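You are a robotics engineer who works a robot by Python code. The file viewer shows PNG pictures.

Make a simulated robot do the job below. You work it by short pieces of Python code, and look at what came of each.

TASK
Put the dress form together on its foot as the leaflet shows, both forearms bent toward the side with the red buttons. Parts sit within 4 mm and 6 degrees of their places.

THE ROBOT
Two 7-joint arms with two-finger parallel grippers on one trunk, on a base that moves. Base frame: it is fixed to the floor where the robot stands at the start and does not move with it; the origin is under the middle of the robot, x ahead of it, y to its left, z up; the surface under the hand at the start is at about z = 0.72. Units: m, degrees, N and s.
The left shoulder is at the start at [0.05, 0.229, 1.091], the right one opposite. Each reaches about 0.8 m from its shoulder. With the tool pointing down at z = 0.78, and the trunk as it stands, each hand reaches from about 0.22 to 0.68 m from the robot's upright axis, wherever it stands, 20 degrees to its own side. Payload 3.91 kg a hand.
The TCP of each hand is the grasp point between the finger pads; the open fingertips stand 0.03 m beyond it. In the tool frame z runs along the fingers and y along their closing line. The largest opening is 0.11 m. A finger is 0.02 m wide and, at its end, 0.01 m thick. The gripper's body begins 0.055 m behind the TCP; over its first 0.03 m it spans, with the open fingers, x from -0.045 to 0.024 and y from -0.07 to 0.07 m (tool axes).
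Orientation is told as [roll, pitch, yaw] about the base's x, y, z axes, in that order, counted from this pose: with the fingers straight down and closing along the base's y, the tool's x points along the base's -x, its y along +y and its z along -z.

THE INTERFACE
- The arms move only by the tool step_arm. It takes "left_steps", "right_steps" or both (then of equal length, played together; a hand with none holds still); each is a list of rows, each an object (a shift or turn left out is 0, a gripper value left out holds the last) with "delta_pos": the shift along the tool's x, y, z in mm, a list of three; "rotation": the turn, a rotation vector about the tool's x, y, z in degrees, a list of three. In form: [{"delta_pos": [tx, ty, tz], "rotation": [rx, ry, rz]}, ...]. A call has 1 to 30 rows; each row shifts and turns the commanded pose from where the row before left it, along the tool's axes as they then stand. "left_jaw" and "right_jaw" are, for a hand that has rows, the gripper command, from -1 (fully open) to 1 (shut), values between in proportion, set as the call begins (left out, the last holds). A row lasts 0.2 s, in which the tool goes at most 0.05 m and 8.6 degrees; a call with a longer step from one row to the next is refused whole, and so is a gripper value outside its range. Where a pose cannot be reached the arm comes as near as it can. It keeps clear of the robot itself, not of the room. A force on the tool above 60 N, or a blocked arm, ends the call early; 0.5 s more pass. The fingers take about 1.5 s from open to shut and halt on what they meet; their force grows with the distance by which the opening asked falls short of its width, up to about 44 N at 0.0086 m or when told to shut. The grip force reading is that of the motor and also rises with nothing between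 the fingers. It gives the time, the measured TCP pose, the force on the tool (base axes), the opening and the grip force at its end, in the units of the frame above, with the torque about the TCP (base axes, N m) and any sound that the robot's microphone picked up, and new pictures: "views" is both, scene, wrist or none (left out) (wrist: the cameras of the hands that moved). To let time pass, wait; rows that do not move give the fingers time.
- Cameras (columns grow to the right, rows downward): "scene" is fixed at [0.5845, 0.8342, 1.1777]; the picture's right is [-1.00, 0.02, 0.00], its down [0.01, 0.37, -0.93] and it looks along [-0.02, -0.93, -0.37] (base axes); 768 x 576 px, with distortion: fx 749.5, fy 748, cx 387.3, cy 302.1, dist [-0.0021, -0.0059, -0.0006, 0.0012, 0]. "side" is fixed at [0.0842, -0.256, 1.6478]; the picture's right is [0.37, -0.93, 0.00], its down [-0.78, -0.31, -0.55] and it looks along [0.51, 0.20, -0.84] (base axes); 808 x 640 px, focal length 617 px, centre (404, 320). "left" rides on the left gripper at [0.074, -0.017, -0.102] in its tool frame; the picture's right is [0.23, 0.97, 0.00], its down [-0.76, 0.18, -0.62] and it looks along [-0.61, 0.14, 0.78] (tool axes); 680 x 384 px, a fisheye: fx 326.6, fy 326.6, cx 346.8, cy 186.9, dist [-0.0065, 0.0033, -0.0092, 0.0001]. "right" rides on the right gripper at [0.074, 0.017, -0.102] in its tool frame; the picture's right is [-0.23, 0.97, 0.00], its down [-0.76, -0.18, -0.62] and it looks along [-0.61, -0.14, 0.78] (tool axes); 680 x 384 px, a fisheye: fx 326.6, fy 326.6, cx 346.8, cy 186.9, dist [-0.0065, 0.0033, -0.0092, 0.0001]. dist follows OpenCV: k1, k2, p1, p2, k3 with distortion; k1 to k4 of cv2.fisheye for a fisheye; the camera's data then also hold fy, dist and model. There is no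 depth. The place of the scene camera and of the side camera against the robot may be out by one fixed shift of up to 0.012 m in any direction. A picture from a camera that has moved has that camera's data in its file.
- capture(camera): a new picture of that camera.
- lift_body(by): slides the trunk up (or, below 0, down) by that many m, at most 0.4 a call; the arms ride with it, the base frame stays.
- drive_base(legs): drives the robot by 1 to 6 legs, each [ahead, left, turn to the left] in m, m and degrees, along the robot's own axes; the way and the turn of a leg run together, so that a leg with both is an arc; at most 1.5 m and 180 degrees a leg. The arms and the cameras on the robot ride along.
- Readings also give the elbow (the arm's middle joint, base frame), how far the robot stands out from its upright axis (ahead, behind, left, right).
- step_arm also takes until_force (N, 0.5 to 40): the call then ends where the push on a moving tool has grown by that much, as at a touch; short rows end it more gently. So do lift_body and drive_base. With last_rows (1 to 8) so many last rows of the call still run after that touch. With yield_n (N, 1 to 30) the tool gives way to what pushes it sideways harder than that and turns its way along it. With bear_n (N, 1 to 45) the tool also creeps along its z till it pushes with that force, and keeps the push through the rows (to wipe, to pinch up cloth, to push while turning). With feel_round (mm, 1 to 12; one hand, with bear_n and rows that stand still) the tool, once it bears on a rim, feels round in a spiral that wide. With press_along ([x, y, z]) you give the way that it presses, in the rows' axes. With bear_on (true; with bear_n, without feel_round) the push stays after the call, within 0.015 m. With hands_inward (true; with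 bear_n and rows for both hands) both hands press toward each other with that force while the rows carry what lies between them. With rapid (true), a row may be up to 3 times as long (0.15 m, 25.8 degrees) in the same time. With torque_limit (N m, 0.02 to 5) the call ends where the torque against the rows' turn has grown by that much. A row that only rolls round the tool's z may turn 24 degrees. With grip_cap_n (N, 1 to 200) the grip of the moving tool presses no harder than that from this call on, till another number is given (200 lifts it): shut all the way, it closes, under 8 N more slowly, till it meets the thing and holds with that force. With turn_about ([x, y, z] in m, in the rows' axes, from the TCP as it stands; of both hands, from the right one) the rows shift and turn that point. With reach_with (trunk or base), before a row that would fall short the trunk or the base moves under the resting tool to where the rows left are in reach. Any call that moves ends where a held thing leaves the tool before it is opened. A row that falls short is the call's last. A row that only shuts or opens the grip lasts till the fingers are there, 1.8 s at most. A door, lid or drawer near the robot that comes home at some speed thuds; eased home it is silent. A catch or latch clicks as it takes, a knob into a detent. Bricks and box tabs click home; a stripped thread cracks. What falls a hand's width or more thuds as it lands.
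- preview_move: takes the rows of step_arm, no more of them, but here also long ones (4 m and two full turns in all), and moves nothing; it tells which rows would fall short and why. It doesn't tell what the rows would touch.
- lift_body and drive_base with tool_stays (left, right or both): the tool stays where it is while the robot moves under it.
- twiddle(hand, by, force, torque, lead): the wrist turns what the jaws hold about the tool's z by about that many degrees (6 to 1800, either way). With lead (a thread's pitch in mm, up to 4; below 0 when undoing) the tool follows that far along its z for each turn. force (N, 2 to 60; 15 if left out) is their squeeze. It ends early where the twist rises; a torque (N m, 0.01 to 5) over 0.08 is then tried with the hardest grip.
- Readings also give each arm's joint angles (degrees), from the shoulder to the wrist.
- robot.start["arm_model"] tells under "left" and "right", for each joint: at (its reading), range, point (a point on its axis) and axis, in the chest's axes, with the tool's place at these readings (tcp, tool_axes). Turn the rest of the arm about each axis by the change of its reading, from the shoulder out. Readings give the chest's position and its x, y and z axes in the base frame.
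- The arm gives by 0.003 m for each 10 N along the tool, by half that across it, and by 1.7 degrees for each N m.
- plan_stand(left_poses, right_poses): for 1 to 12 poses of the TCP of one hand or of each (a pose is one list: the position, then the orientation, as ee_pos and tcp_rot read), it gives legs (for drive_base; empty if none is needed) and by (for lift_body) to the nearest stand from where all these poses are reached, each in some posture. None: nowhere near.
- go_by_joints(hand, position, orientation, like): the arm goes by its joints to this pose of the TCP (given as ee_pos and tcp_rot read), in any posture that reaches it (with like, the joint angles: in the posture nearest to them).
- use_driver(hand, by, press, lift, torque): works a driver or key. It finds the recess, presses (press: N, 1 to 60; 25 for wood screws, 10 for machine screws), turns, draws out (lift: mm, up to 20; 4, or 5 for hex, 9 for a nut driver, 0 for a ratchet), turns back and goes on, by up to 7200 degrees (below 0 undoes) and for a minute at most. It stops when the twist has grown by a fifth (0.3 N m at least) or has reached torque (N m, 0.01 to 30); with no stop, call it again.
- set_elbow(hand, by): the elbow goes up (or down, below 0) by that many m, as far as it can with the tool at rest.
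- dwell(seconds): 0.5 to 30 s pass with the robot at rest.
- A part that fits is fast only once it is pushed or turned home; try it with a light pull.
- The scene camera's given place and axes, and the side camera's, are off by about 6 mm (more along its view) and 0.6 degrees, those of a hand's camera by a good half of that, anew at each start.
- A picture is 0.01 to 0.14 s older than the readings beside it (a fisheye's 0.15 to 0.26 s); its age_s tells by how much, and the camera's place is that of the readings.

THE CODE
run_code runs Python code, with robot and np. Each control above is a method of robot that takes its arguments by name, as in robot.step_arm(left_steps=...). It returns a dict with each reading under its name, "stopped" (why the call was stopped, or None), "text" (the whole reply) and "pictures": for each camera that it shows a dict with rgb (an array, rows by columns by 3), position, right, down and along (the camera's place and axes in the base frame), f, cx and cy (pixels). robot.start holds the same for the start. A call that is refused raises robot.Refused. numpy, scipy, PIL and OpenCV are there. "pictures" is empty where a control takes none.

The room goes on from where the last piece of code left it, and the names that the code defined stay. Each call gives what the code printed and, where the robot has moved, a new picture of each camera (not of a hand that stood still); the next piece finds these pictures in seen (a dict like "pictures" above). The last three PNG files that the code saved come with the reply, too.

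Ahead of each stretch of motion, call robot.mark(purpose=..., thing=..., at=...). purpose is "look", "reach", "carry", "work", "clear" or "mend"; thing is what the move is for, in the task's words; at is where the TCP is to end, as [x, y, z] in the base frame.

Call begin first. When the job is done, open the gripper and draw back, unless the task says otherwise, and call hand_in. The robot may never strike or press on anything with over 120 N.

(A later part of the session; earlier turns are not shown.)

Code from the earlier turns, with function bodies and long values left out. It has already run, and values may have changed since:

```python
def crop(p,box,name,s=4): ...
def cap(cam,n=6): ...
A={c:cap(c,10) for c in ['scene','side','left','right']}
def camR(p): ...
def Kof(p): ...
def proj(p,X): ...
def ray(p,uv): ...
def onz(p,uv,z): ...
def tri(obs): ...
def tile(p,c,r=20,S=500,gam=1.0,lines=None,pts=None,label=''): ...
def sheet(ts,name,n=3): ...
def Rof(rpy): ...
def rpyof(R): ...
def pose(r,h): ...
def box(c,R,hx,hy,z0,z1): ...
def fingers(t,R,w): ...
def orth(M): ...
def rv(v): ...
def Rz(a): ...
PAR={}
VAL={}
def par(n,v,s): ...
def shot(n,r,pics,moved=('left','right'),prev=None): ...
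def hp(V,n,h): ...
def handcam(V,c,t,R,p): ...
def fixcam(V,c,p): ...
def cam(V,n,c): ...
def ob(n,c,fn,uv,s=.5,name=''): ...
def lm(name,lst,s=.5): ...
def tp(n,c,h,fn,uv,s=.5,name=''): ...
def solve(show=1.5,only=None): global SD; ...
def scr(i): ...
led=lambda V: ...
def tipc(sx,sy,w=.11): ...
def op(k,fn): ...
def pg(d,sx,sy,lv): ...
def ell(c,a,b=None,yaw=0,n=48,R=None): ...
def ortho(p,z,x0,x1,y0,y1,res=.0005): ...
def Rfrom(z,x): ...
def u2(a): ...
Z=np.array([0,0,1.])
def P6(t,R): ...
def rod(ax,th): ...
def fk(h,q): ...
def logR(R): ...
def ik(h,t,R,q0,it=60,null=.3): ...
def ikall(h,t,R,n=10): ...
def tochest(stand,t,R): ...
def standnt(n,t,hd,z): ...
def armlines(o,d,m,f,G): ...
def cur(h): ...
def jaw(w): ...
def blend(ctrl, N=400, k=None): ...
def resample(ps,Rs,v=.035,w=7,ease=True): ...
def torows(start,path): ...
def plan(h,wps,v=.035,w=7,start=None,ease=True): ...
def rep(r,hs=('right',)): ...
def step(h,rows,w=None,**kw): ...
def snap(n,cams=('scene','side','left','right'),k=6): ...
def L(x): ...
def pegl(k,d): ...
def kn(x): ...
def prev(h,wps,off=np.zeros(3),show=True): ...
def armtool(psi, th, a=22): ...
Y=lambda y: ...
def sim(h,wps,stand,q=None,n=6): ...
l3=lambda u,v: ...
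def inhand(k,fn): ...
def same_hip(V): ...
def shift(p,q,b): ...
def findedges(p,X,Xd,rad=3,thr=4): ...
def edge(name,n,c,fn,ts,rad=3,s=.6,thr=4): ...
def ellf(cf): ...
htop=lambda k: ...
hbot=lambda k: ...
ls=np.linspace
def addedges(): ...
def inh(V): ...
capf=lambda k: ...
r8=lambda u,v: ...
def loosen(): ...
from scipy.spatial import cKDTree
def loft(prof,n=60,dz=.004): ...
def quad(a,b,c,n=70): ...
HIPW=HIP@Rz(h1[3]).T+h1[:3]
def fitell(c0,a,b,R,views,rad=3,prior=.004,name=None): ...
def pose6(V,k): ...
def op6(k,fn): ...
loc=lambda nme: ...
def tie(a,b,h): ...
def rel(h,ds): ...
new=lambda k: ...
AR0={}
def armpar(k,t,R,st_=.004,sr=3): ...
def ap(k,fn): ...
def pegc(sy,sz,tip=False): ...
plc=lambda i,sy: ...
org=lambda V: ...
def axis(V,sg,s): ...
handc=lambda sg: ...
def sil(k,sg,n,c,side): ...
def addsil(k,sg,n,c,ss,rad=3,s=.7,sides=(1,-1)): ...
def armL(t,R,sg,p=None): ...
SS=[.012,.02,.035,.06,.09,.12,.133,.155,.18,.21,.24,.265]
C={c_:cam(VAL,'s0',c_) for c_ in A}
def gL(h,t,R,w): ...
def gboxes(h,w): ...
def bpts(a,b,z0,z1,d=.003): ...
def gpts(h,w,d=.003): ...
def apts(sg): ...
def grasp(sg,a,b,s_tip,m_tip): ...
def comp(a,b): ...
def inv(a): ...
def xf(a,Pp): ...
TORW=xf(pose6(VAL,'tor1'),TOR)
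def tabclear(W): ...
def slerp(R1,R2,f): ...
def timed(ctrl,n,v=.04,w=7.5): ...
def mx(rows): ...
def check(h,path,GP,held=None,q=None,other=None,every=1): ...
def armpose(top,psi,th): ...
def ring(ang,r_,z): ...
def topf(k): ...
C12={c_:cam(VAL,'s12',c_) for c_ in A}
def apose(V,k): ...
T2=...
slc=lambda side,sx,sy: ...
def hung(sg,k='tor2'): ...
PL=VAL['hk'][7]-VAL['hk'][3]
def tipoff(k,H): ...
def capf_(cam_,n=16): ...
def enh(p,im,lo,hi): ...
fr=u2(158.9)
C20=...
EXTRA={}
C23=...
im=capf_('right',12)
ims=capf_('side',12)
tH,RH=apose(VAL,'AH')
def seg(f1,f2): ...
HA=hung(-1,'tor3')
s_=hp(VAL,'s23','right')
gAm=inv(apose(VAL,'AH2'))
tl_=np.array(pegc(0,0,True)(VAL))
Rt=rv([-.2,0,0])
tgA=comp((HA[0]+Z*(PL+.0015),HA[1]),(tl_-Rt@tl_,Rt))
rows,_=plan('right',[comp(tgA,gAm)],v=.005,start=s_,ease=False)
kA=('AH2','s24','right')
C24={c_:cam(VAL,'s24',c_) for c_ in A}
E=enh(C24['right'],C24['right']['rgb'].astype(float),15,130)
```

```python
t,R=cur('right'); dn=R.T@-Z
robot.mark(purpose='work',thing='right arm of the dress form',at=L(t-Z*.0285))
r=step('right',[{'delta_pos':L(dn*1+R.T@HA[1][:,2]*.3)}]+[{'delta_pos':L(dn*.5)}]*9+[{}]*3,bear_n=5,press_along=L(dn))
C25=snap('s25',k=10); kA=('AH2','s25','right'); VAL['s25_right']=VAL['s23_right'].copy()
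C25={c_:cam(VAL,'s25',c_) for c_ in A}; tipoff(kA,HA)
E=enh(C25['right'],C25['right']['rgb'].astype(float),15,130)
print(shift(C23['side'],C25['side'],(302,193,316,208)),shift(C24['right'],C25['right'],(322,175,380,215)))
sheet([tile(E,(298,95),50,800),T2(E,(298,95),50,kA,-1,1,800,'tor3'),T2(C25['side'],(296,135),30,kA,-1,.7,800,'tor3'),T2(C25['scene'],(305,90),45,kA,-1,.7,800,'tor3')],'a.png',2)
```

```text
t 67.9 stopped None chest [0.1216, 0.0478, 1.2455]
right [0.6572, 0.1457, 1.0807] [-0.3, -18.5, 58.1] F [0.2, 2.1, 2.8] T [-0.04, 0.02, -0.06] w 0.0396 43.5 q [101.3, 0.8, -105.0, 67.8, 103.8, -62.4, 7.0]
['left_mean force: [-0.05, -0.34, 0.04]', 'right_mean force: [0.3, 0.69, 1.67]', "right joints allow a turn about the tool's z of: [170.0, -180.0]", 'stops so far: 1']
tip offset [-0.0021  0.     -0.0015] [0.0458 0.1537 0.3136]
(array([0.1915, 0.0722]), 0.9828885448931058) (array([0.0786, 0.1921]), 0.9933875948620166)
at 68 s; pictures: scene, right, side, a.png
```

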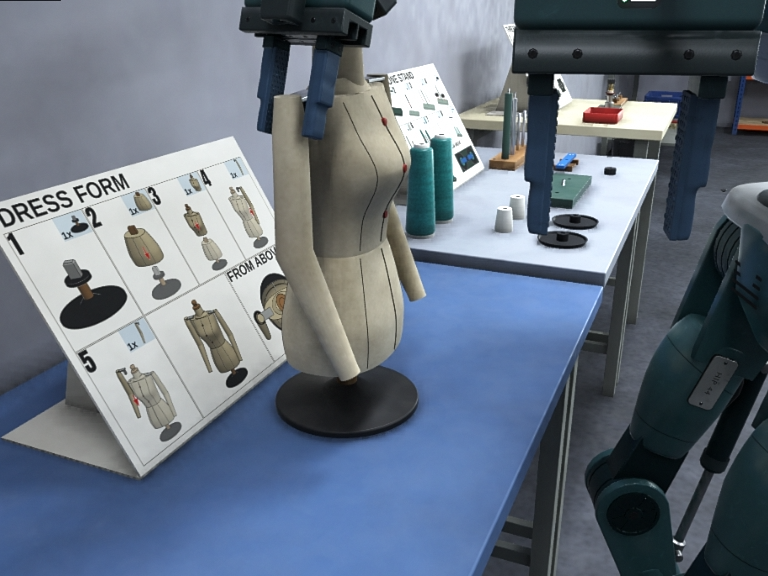

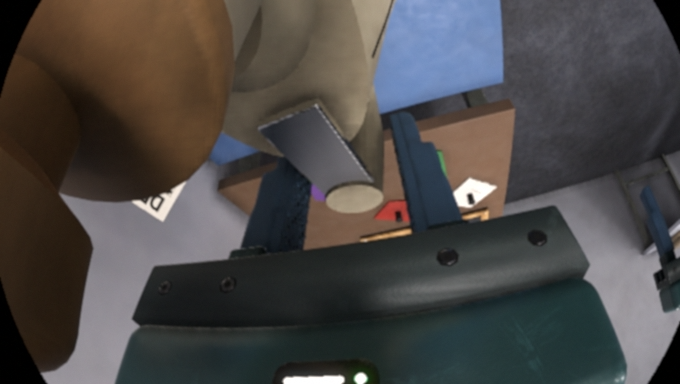

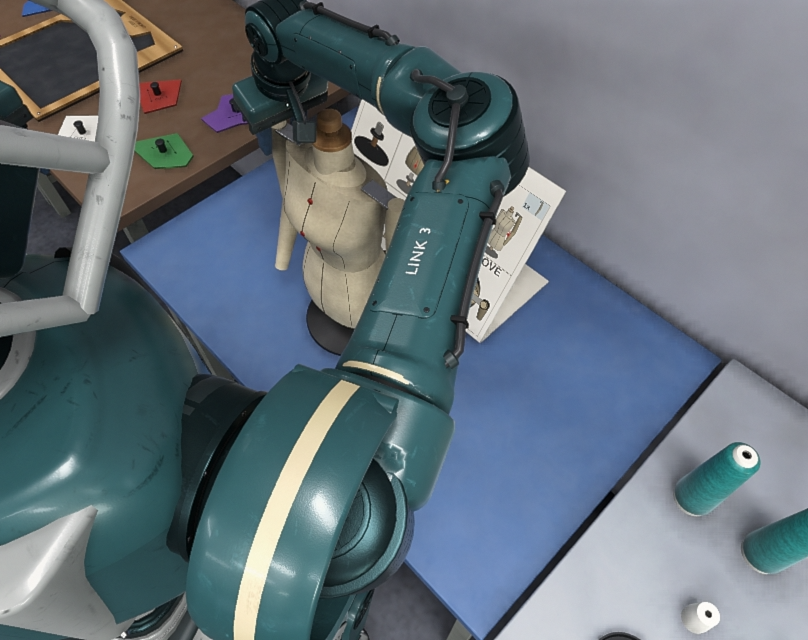

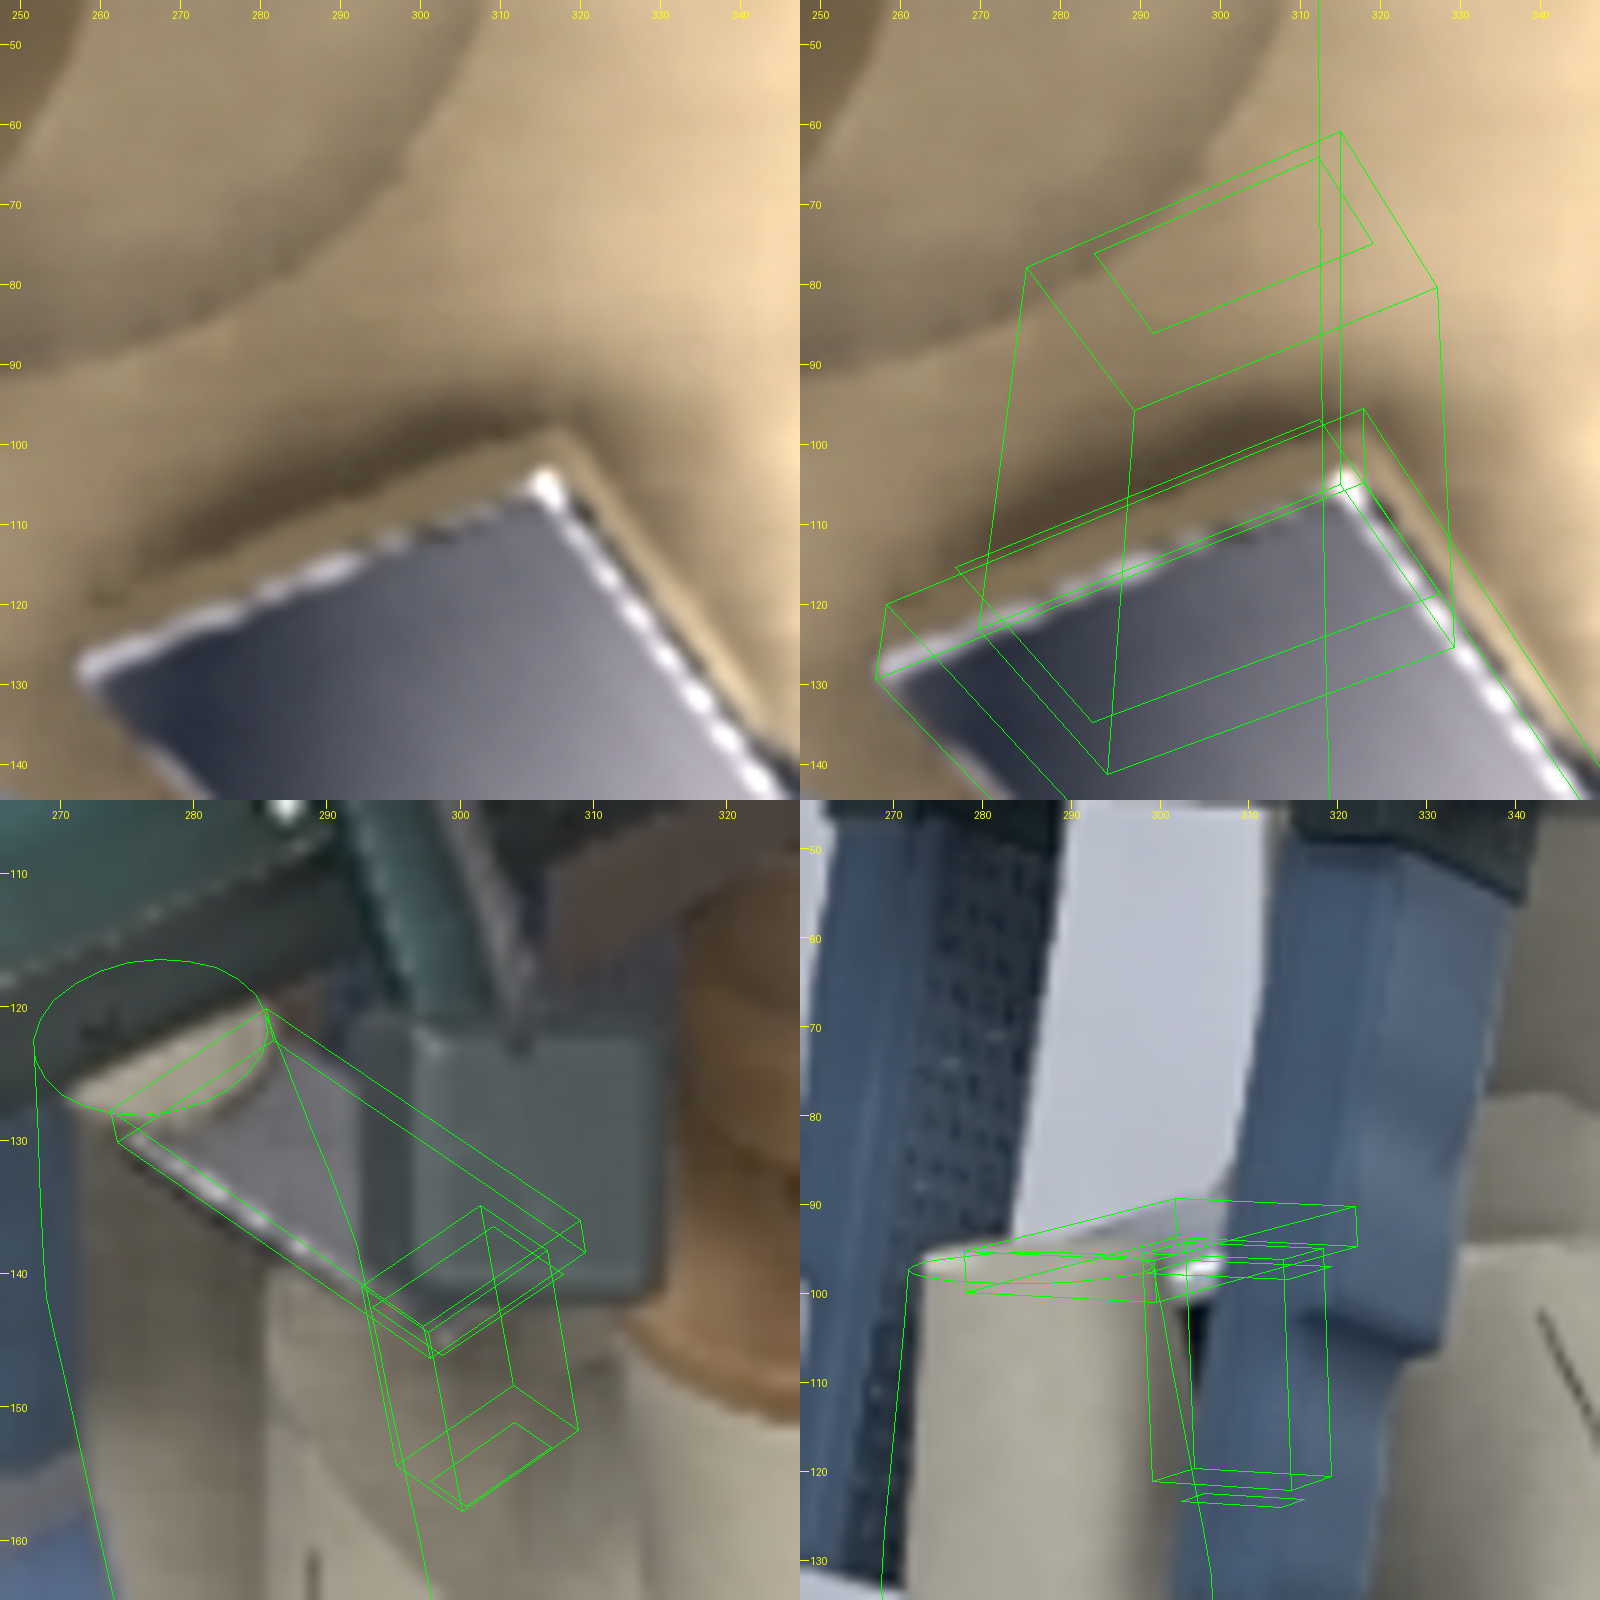

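```python
t,R=cur('right'); dn=R.T@-Z
r=step('right',[{}]*5,bear_n=6.5,press_along=L(dn))
C26=snap('s26',k=10); kA=('AH2','s26','right'); VAL['s26_right']=VAL['s23_right'].copy()
C26={c_:cam(VAL,'s26',c_) for c_ in A}; tipoff(kA,HA)
print('arm in scene',shift(C25['scene'],C26['scene'],(262,85,312,115)),'torso',shift(C25['side'],C26['side'],(302,193,316,208)),shift(C25['scene'],C26['scene'],(372,108,396,134)),'inhand',shift(C25['right'],C26['right'],(322,175,380,215)))
E=enh(C26['right'],C26['right']['rgb'].astype(float),15,130)
sheet([tile(E,(298,95),50,800),tile(C26['scene'],(300,100),30,800,.7,armL(*HA,-1,C26['scene']))],'a.png',2)
```

```text
t 69.2 stopped None chest [0.1214, 0.0476, 1.2454]
right [0.6567, 0.1444, 1.0791] [-0.3, -18.7, 58.0] F [-0.6, 1.0, 4.9] T [-0.04, -0.02, -0.11] w 0.0396 43.3 q [101.2, 0.7, -105.1, 67.8, 103.6, -62.2, 7.2]
['left_mean force: [0.09, 0.15, 0.04]', 'right_mean force: [0.61, 1.81, 4.6]', "right joints allow a turn about the tool's z of: [170.0, -180.0]", 'stops so far: 1']
tip offset [-0.0005 -0.     -0.0009] [0.1581 0.3077 0.3215]
arm in scene (array([0.0023, 1.2066]), 0.9886148793022623) torso (array([-0.1894, -0.0531]), 0.982831863996724) (array([-0.0922,  0.0142]), 0.9959017945314568) inhand (array([0.5168, 0.572 ]), 0.9901327754928229)
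at 69 s; pictures: scene, side, a.png
```

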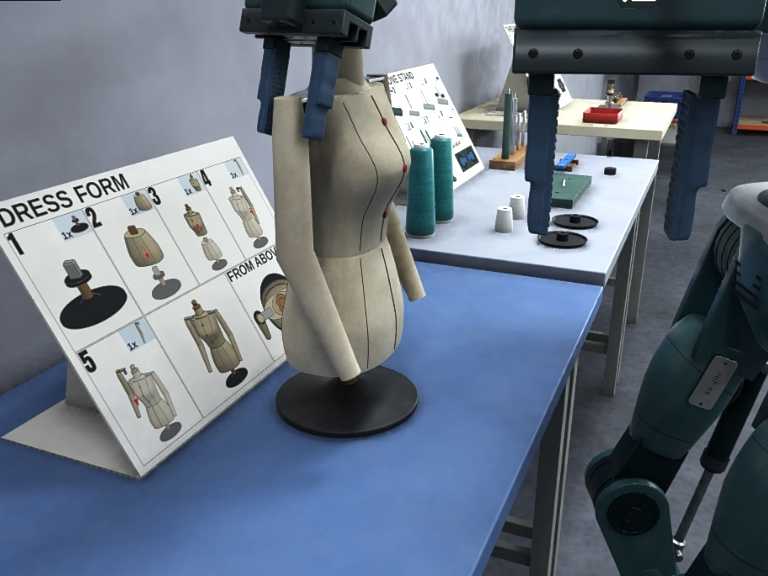

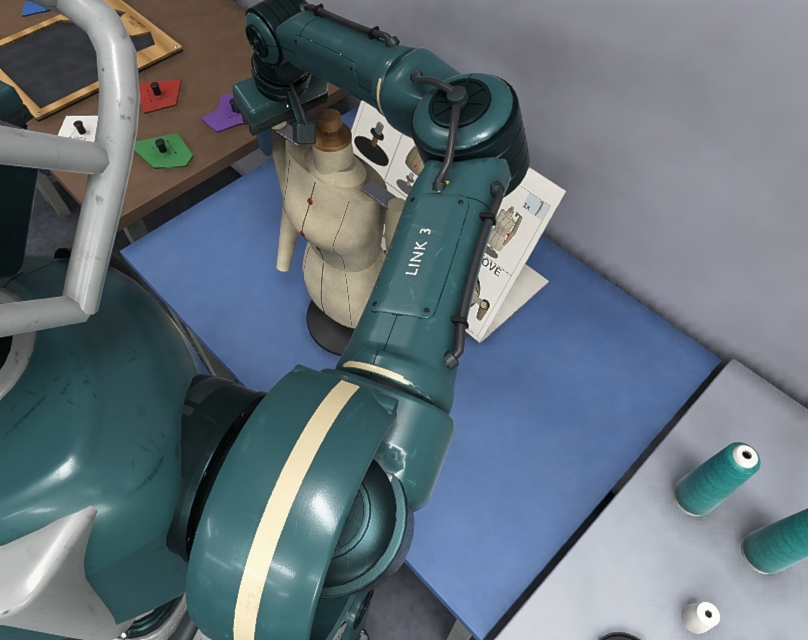

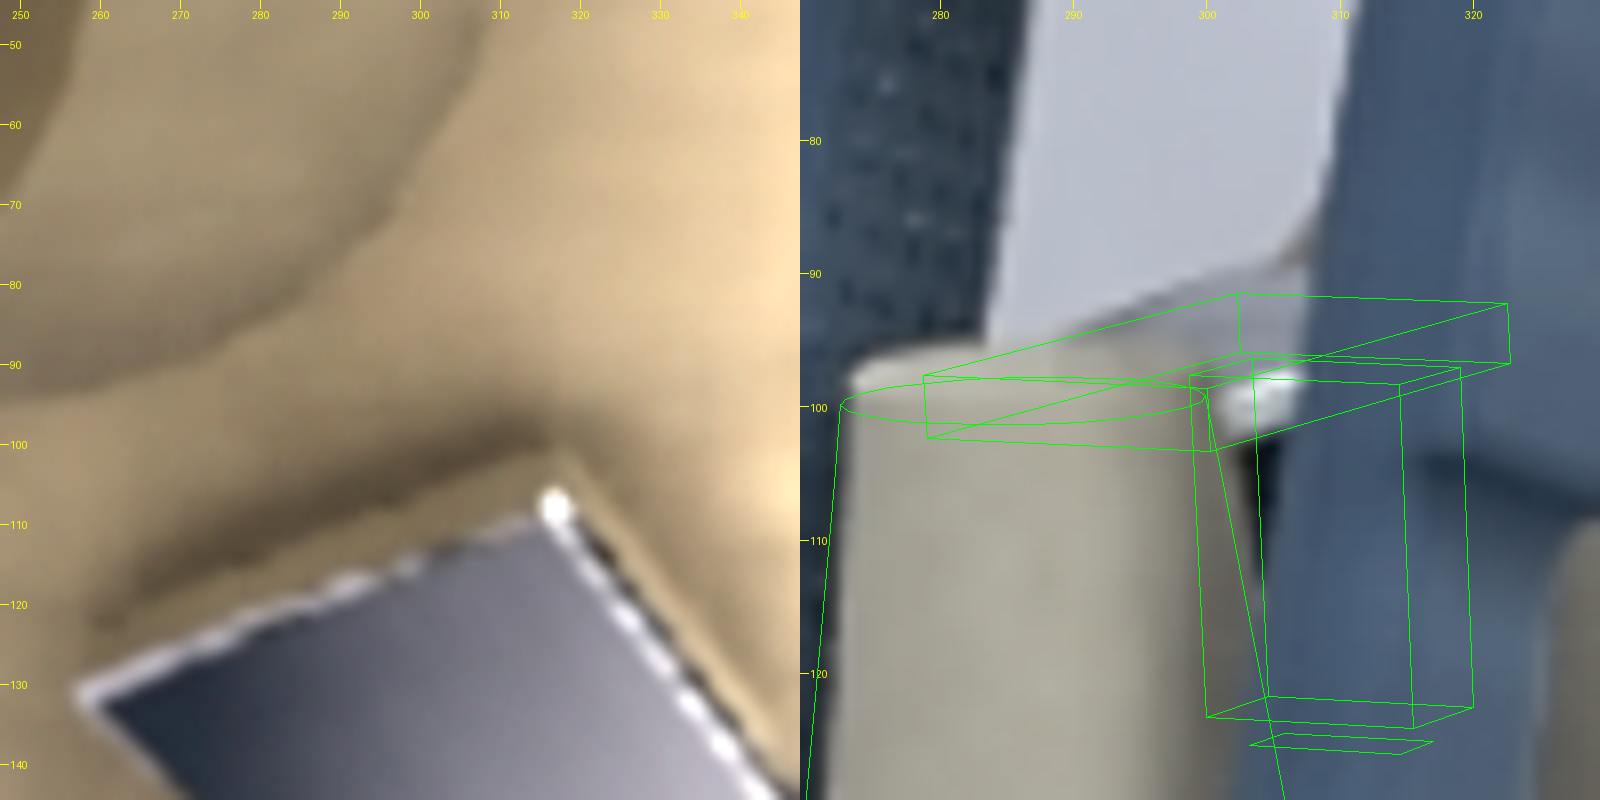

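```python
kf=cKDTree(np.vstack([TORW,HIPW,xf(hung(1),apts(1)),xf(HA,apts(-1))]))
tr,Rr=cur('right'); Rrest=Y(58); rest=np.array([.46,-.2,1.12])
pR=timed([(tr,Rr),(tr+Z*.07,Rr),(tr+Z*.085+fr*.1,slerp(Rr,Rrest,.2)),([.46,.05,1.15],slerp(Rr,Rrest,.8)),(rest,Rrest)],17)
G6=gpts('right',.062,.004); cl=[round(float(kf.query(xf(p,G6))[0].min()),3) for p in [(tr,Rr)]+pR]; print(cl)
rR=torows((tr,Rr),pR); pv=robot.preview_move(right_steps=rR)['text']; print(mx(rR),pv)
if pv.startswith('every') and min(cl)>.005:
    robot.mark(purpose='clear',thing='right arm of the dress form',at=L(rest))
    r=step('right',rel('right',[[0,0,1.2],[0,0,1]]),w=.062)
    if r['right_width']>.055:
        r=step('right',rR)
        C27=snap('s27',k=10)
        LA_=armL(*HA,-1,C27['scene'])+armL(*hung(1,'tor3'),1,C27['scene']); LS_=armL(*HA,-1,C27['side'])+armL(*hung(1,'tor3'),1,C27['side'])
        sheet([tile(C27['scene'],(345,220),220,800,.8,LA_),tile(C27['side'],(340,235),130,800,.8,LS_),tile(C27['scene'],(302,98),34,800,.8),tile(C27['side'],(292,137),28,800,.8)],'a.png',2)
        print(shift(C['scene'],C27['scene'],(270,400,425,445)))
```

```text
[0.01, 0.014, 0.013, 0.033, 0.045, 0.06, 0.061, 0.061, 0.063, 0.07, 0.072, 0.069, 0.067, 0.079, 0.101, 0.128, 0.15, 0.159]
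(np.float64(35.6), np.float64(2.5)) every row is in reach
t 69.8 stopped None chest [0.1217, 0.0476, 1.2454]
right [0.6553, 0.1427, 1.0778] [-0.3, -18.7, 58.5] F [-0.2, -0.3, -0.1] T [0.01, 0.0, 0.02] w 0.0617 0.0 q [101.0, 1.0, -104.9, 68.0, 103.5, -62.2, 6.7]
["right joints allow a turn about the tool's z of: [170.0, -180.0]", 'stops so far: 1']
t 73.6 stopped None chest [0.1219, 0.0475, 1.2456]
right [0.4601, -0.2011, 1.1216] [0.3, 0.3, 58.7] F [-0.6, 0.1, -0.4] T [0.0, 0.0, -0.01] w 0.0617 0.1 q [120.8, 65.2, -110.8, 129.2, 104.7, -88.3, 2.8]
["right joints allow a turn about the tool's z of: [170.0, -170.0]", 'stops so far: 1']
(array([-0.1524,  0.0469]), 0.8793623678931926)
at 74 s; pictures: scene, right, side, a.png
```

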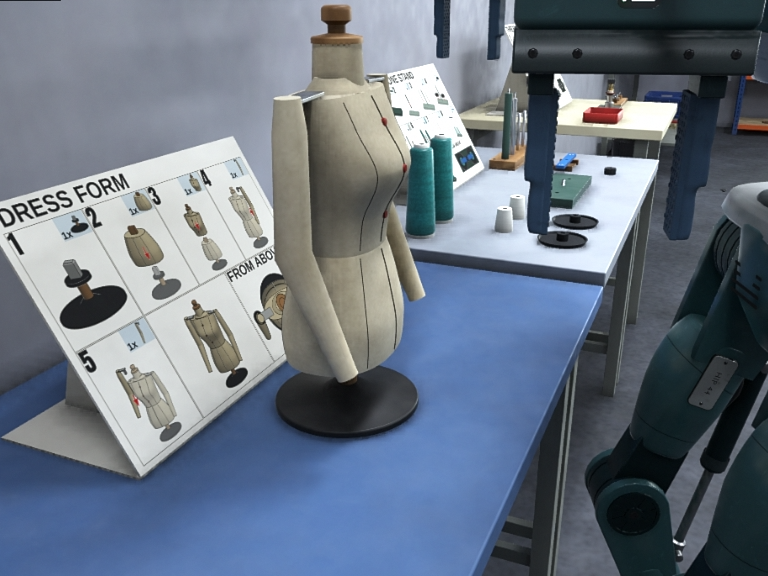

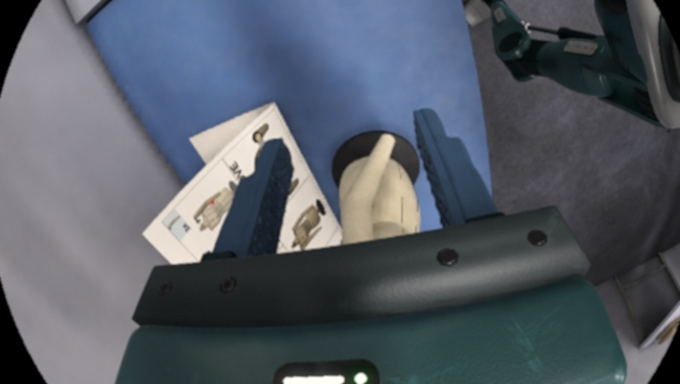

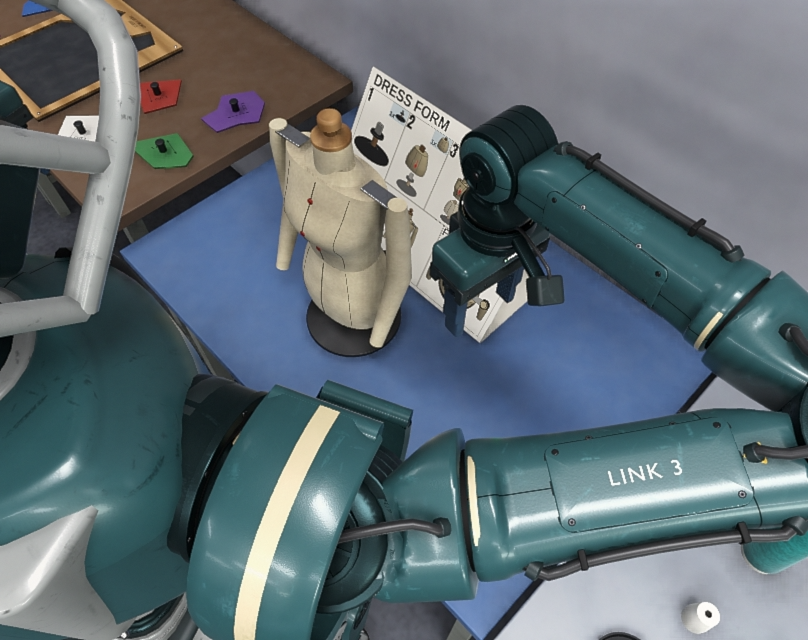

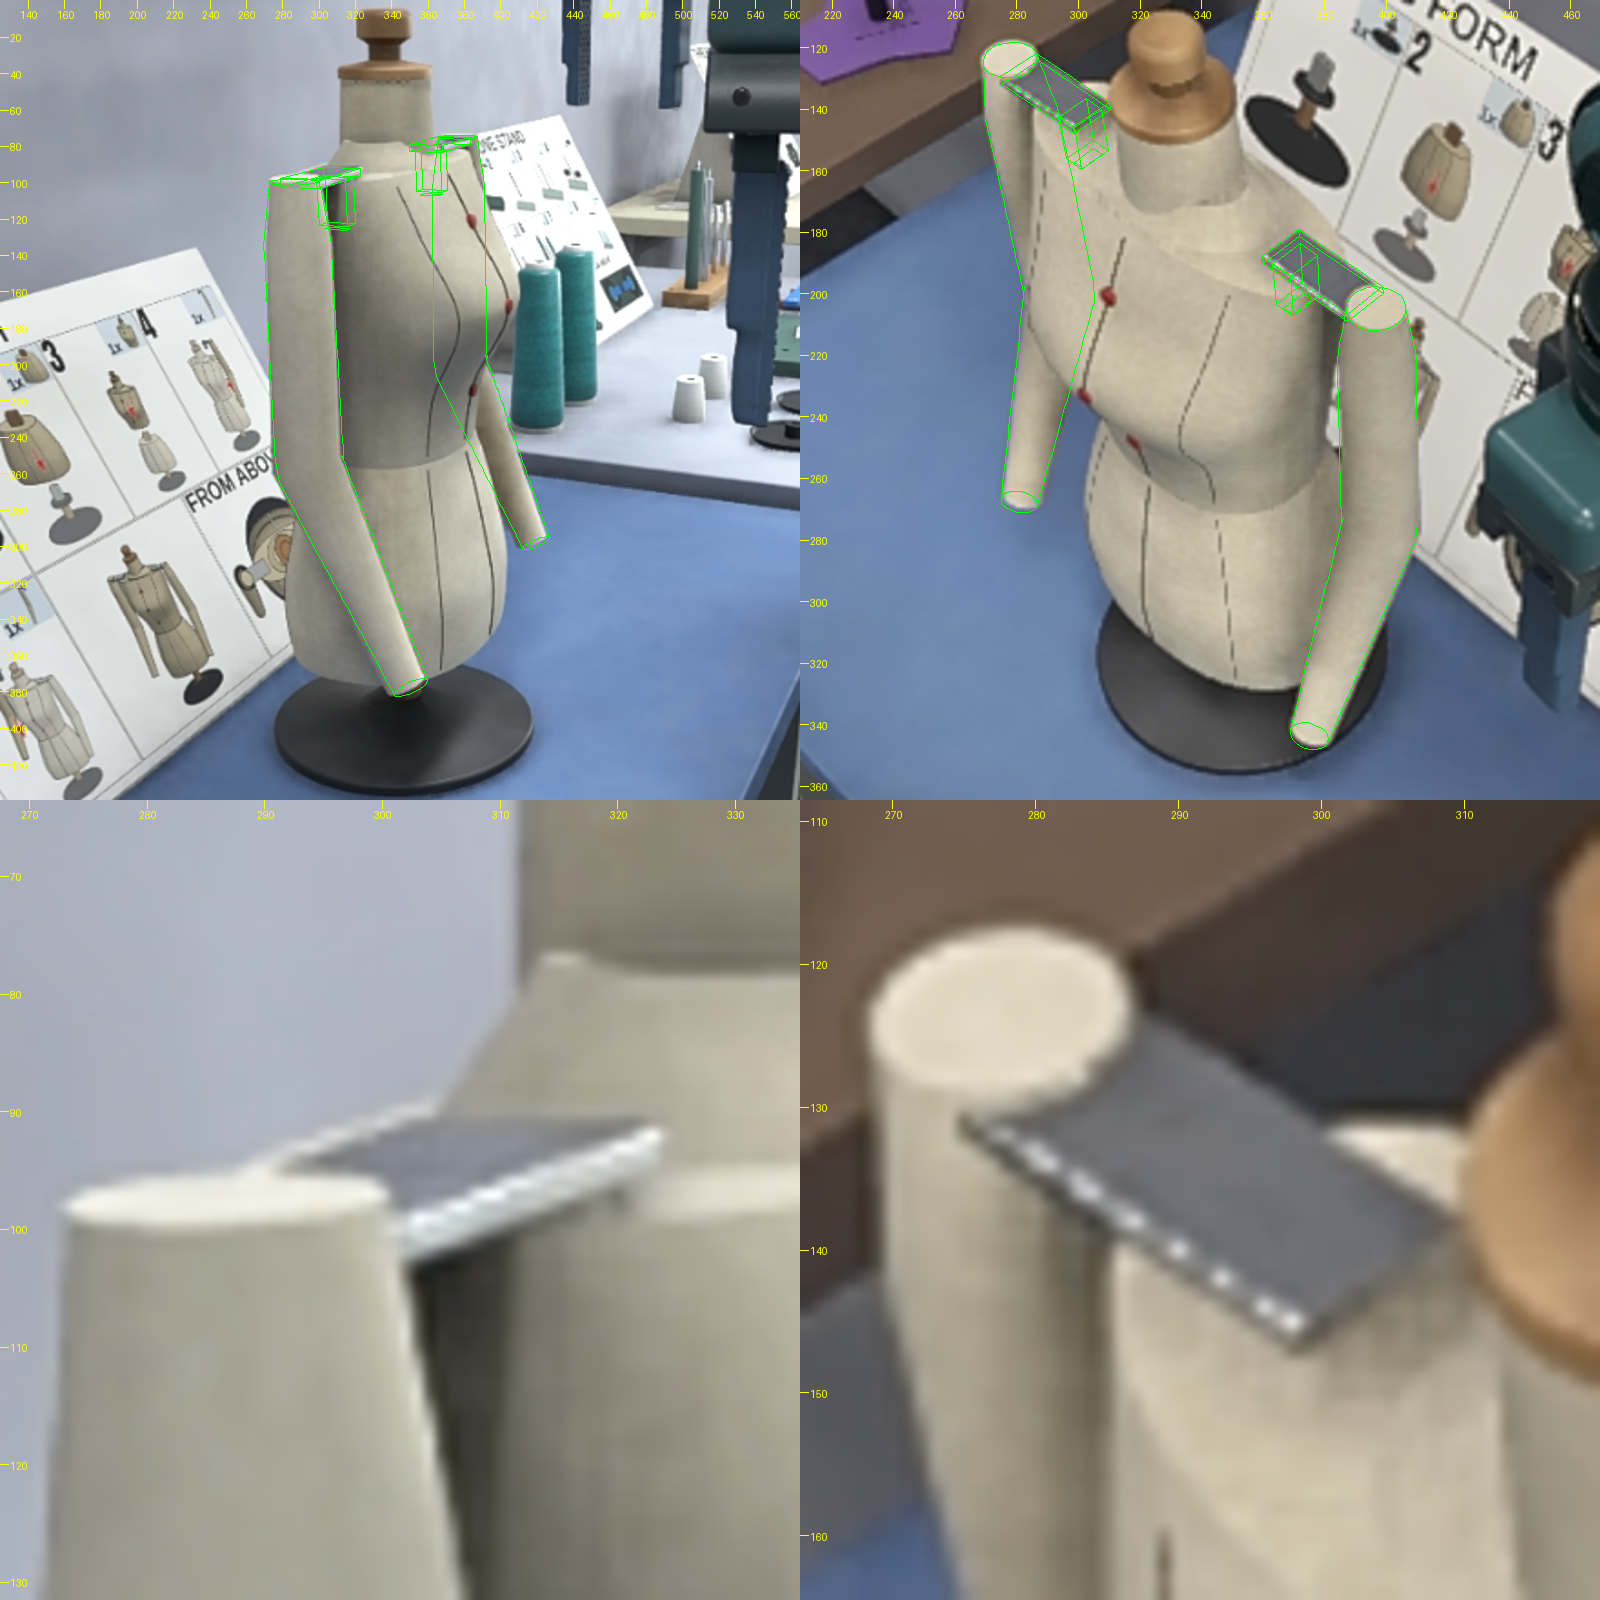

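Request:
hand_in()

```text
Handed in.
```

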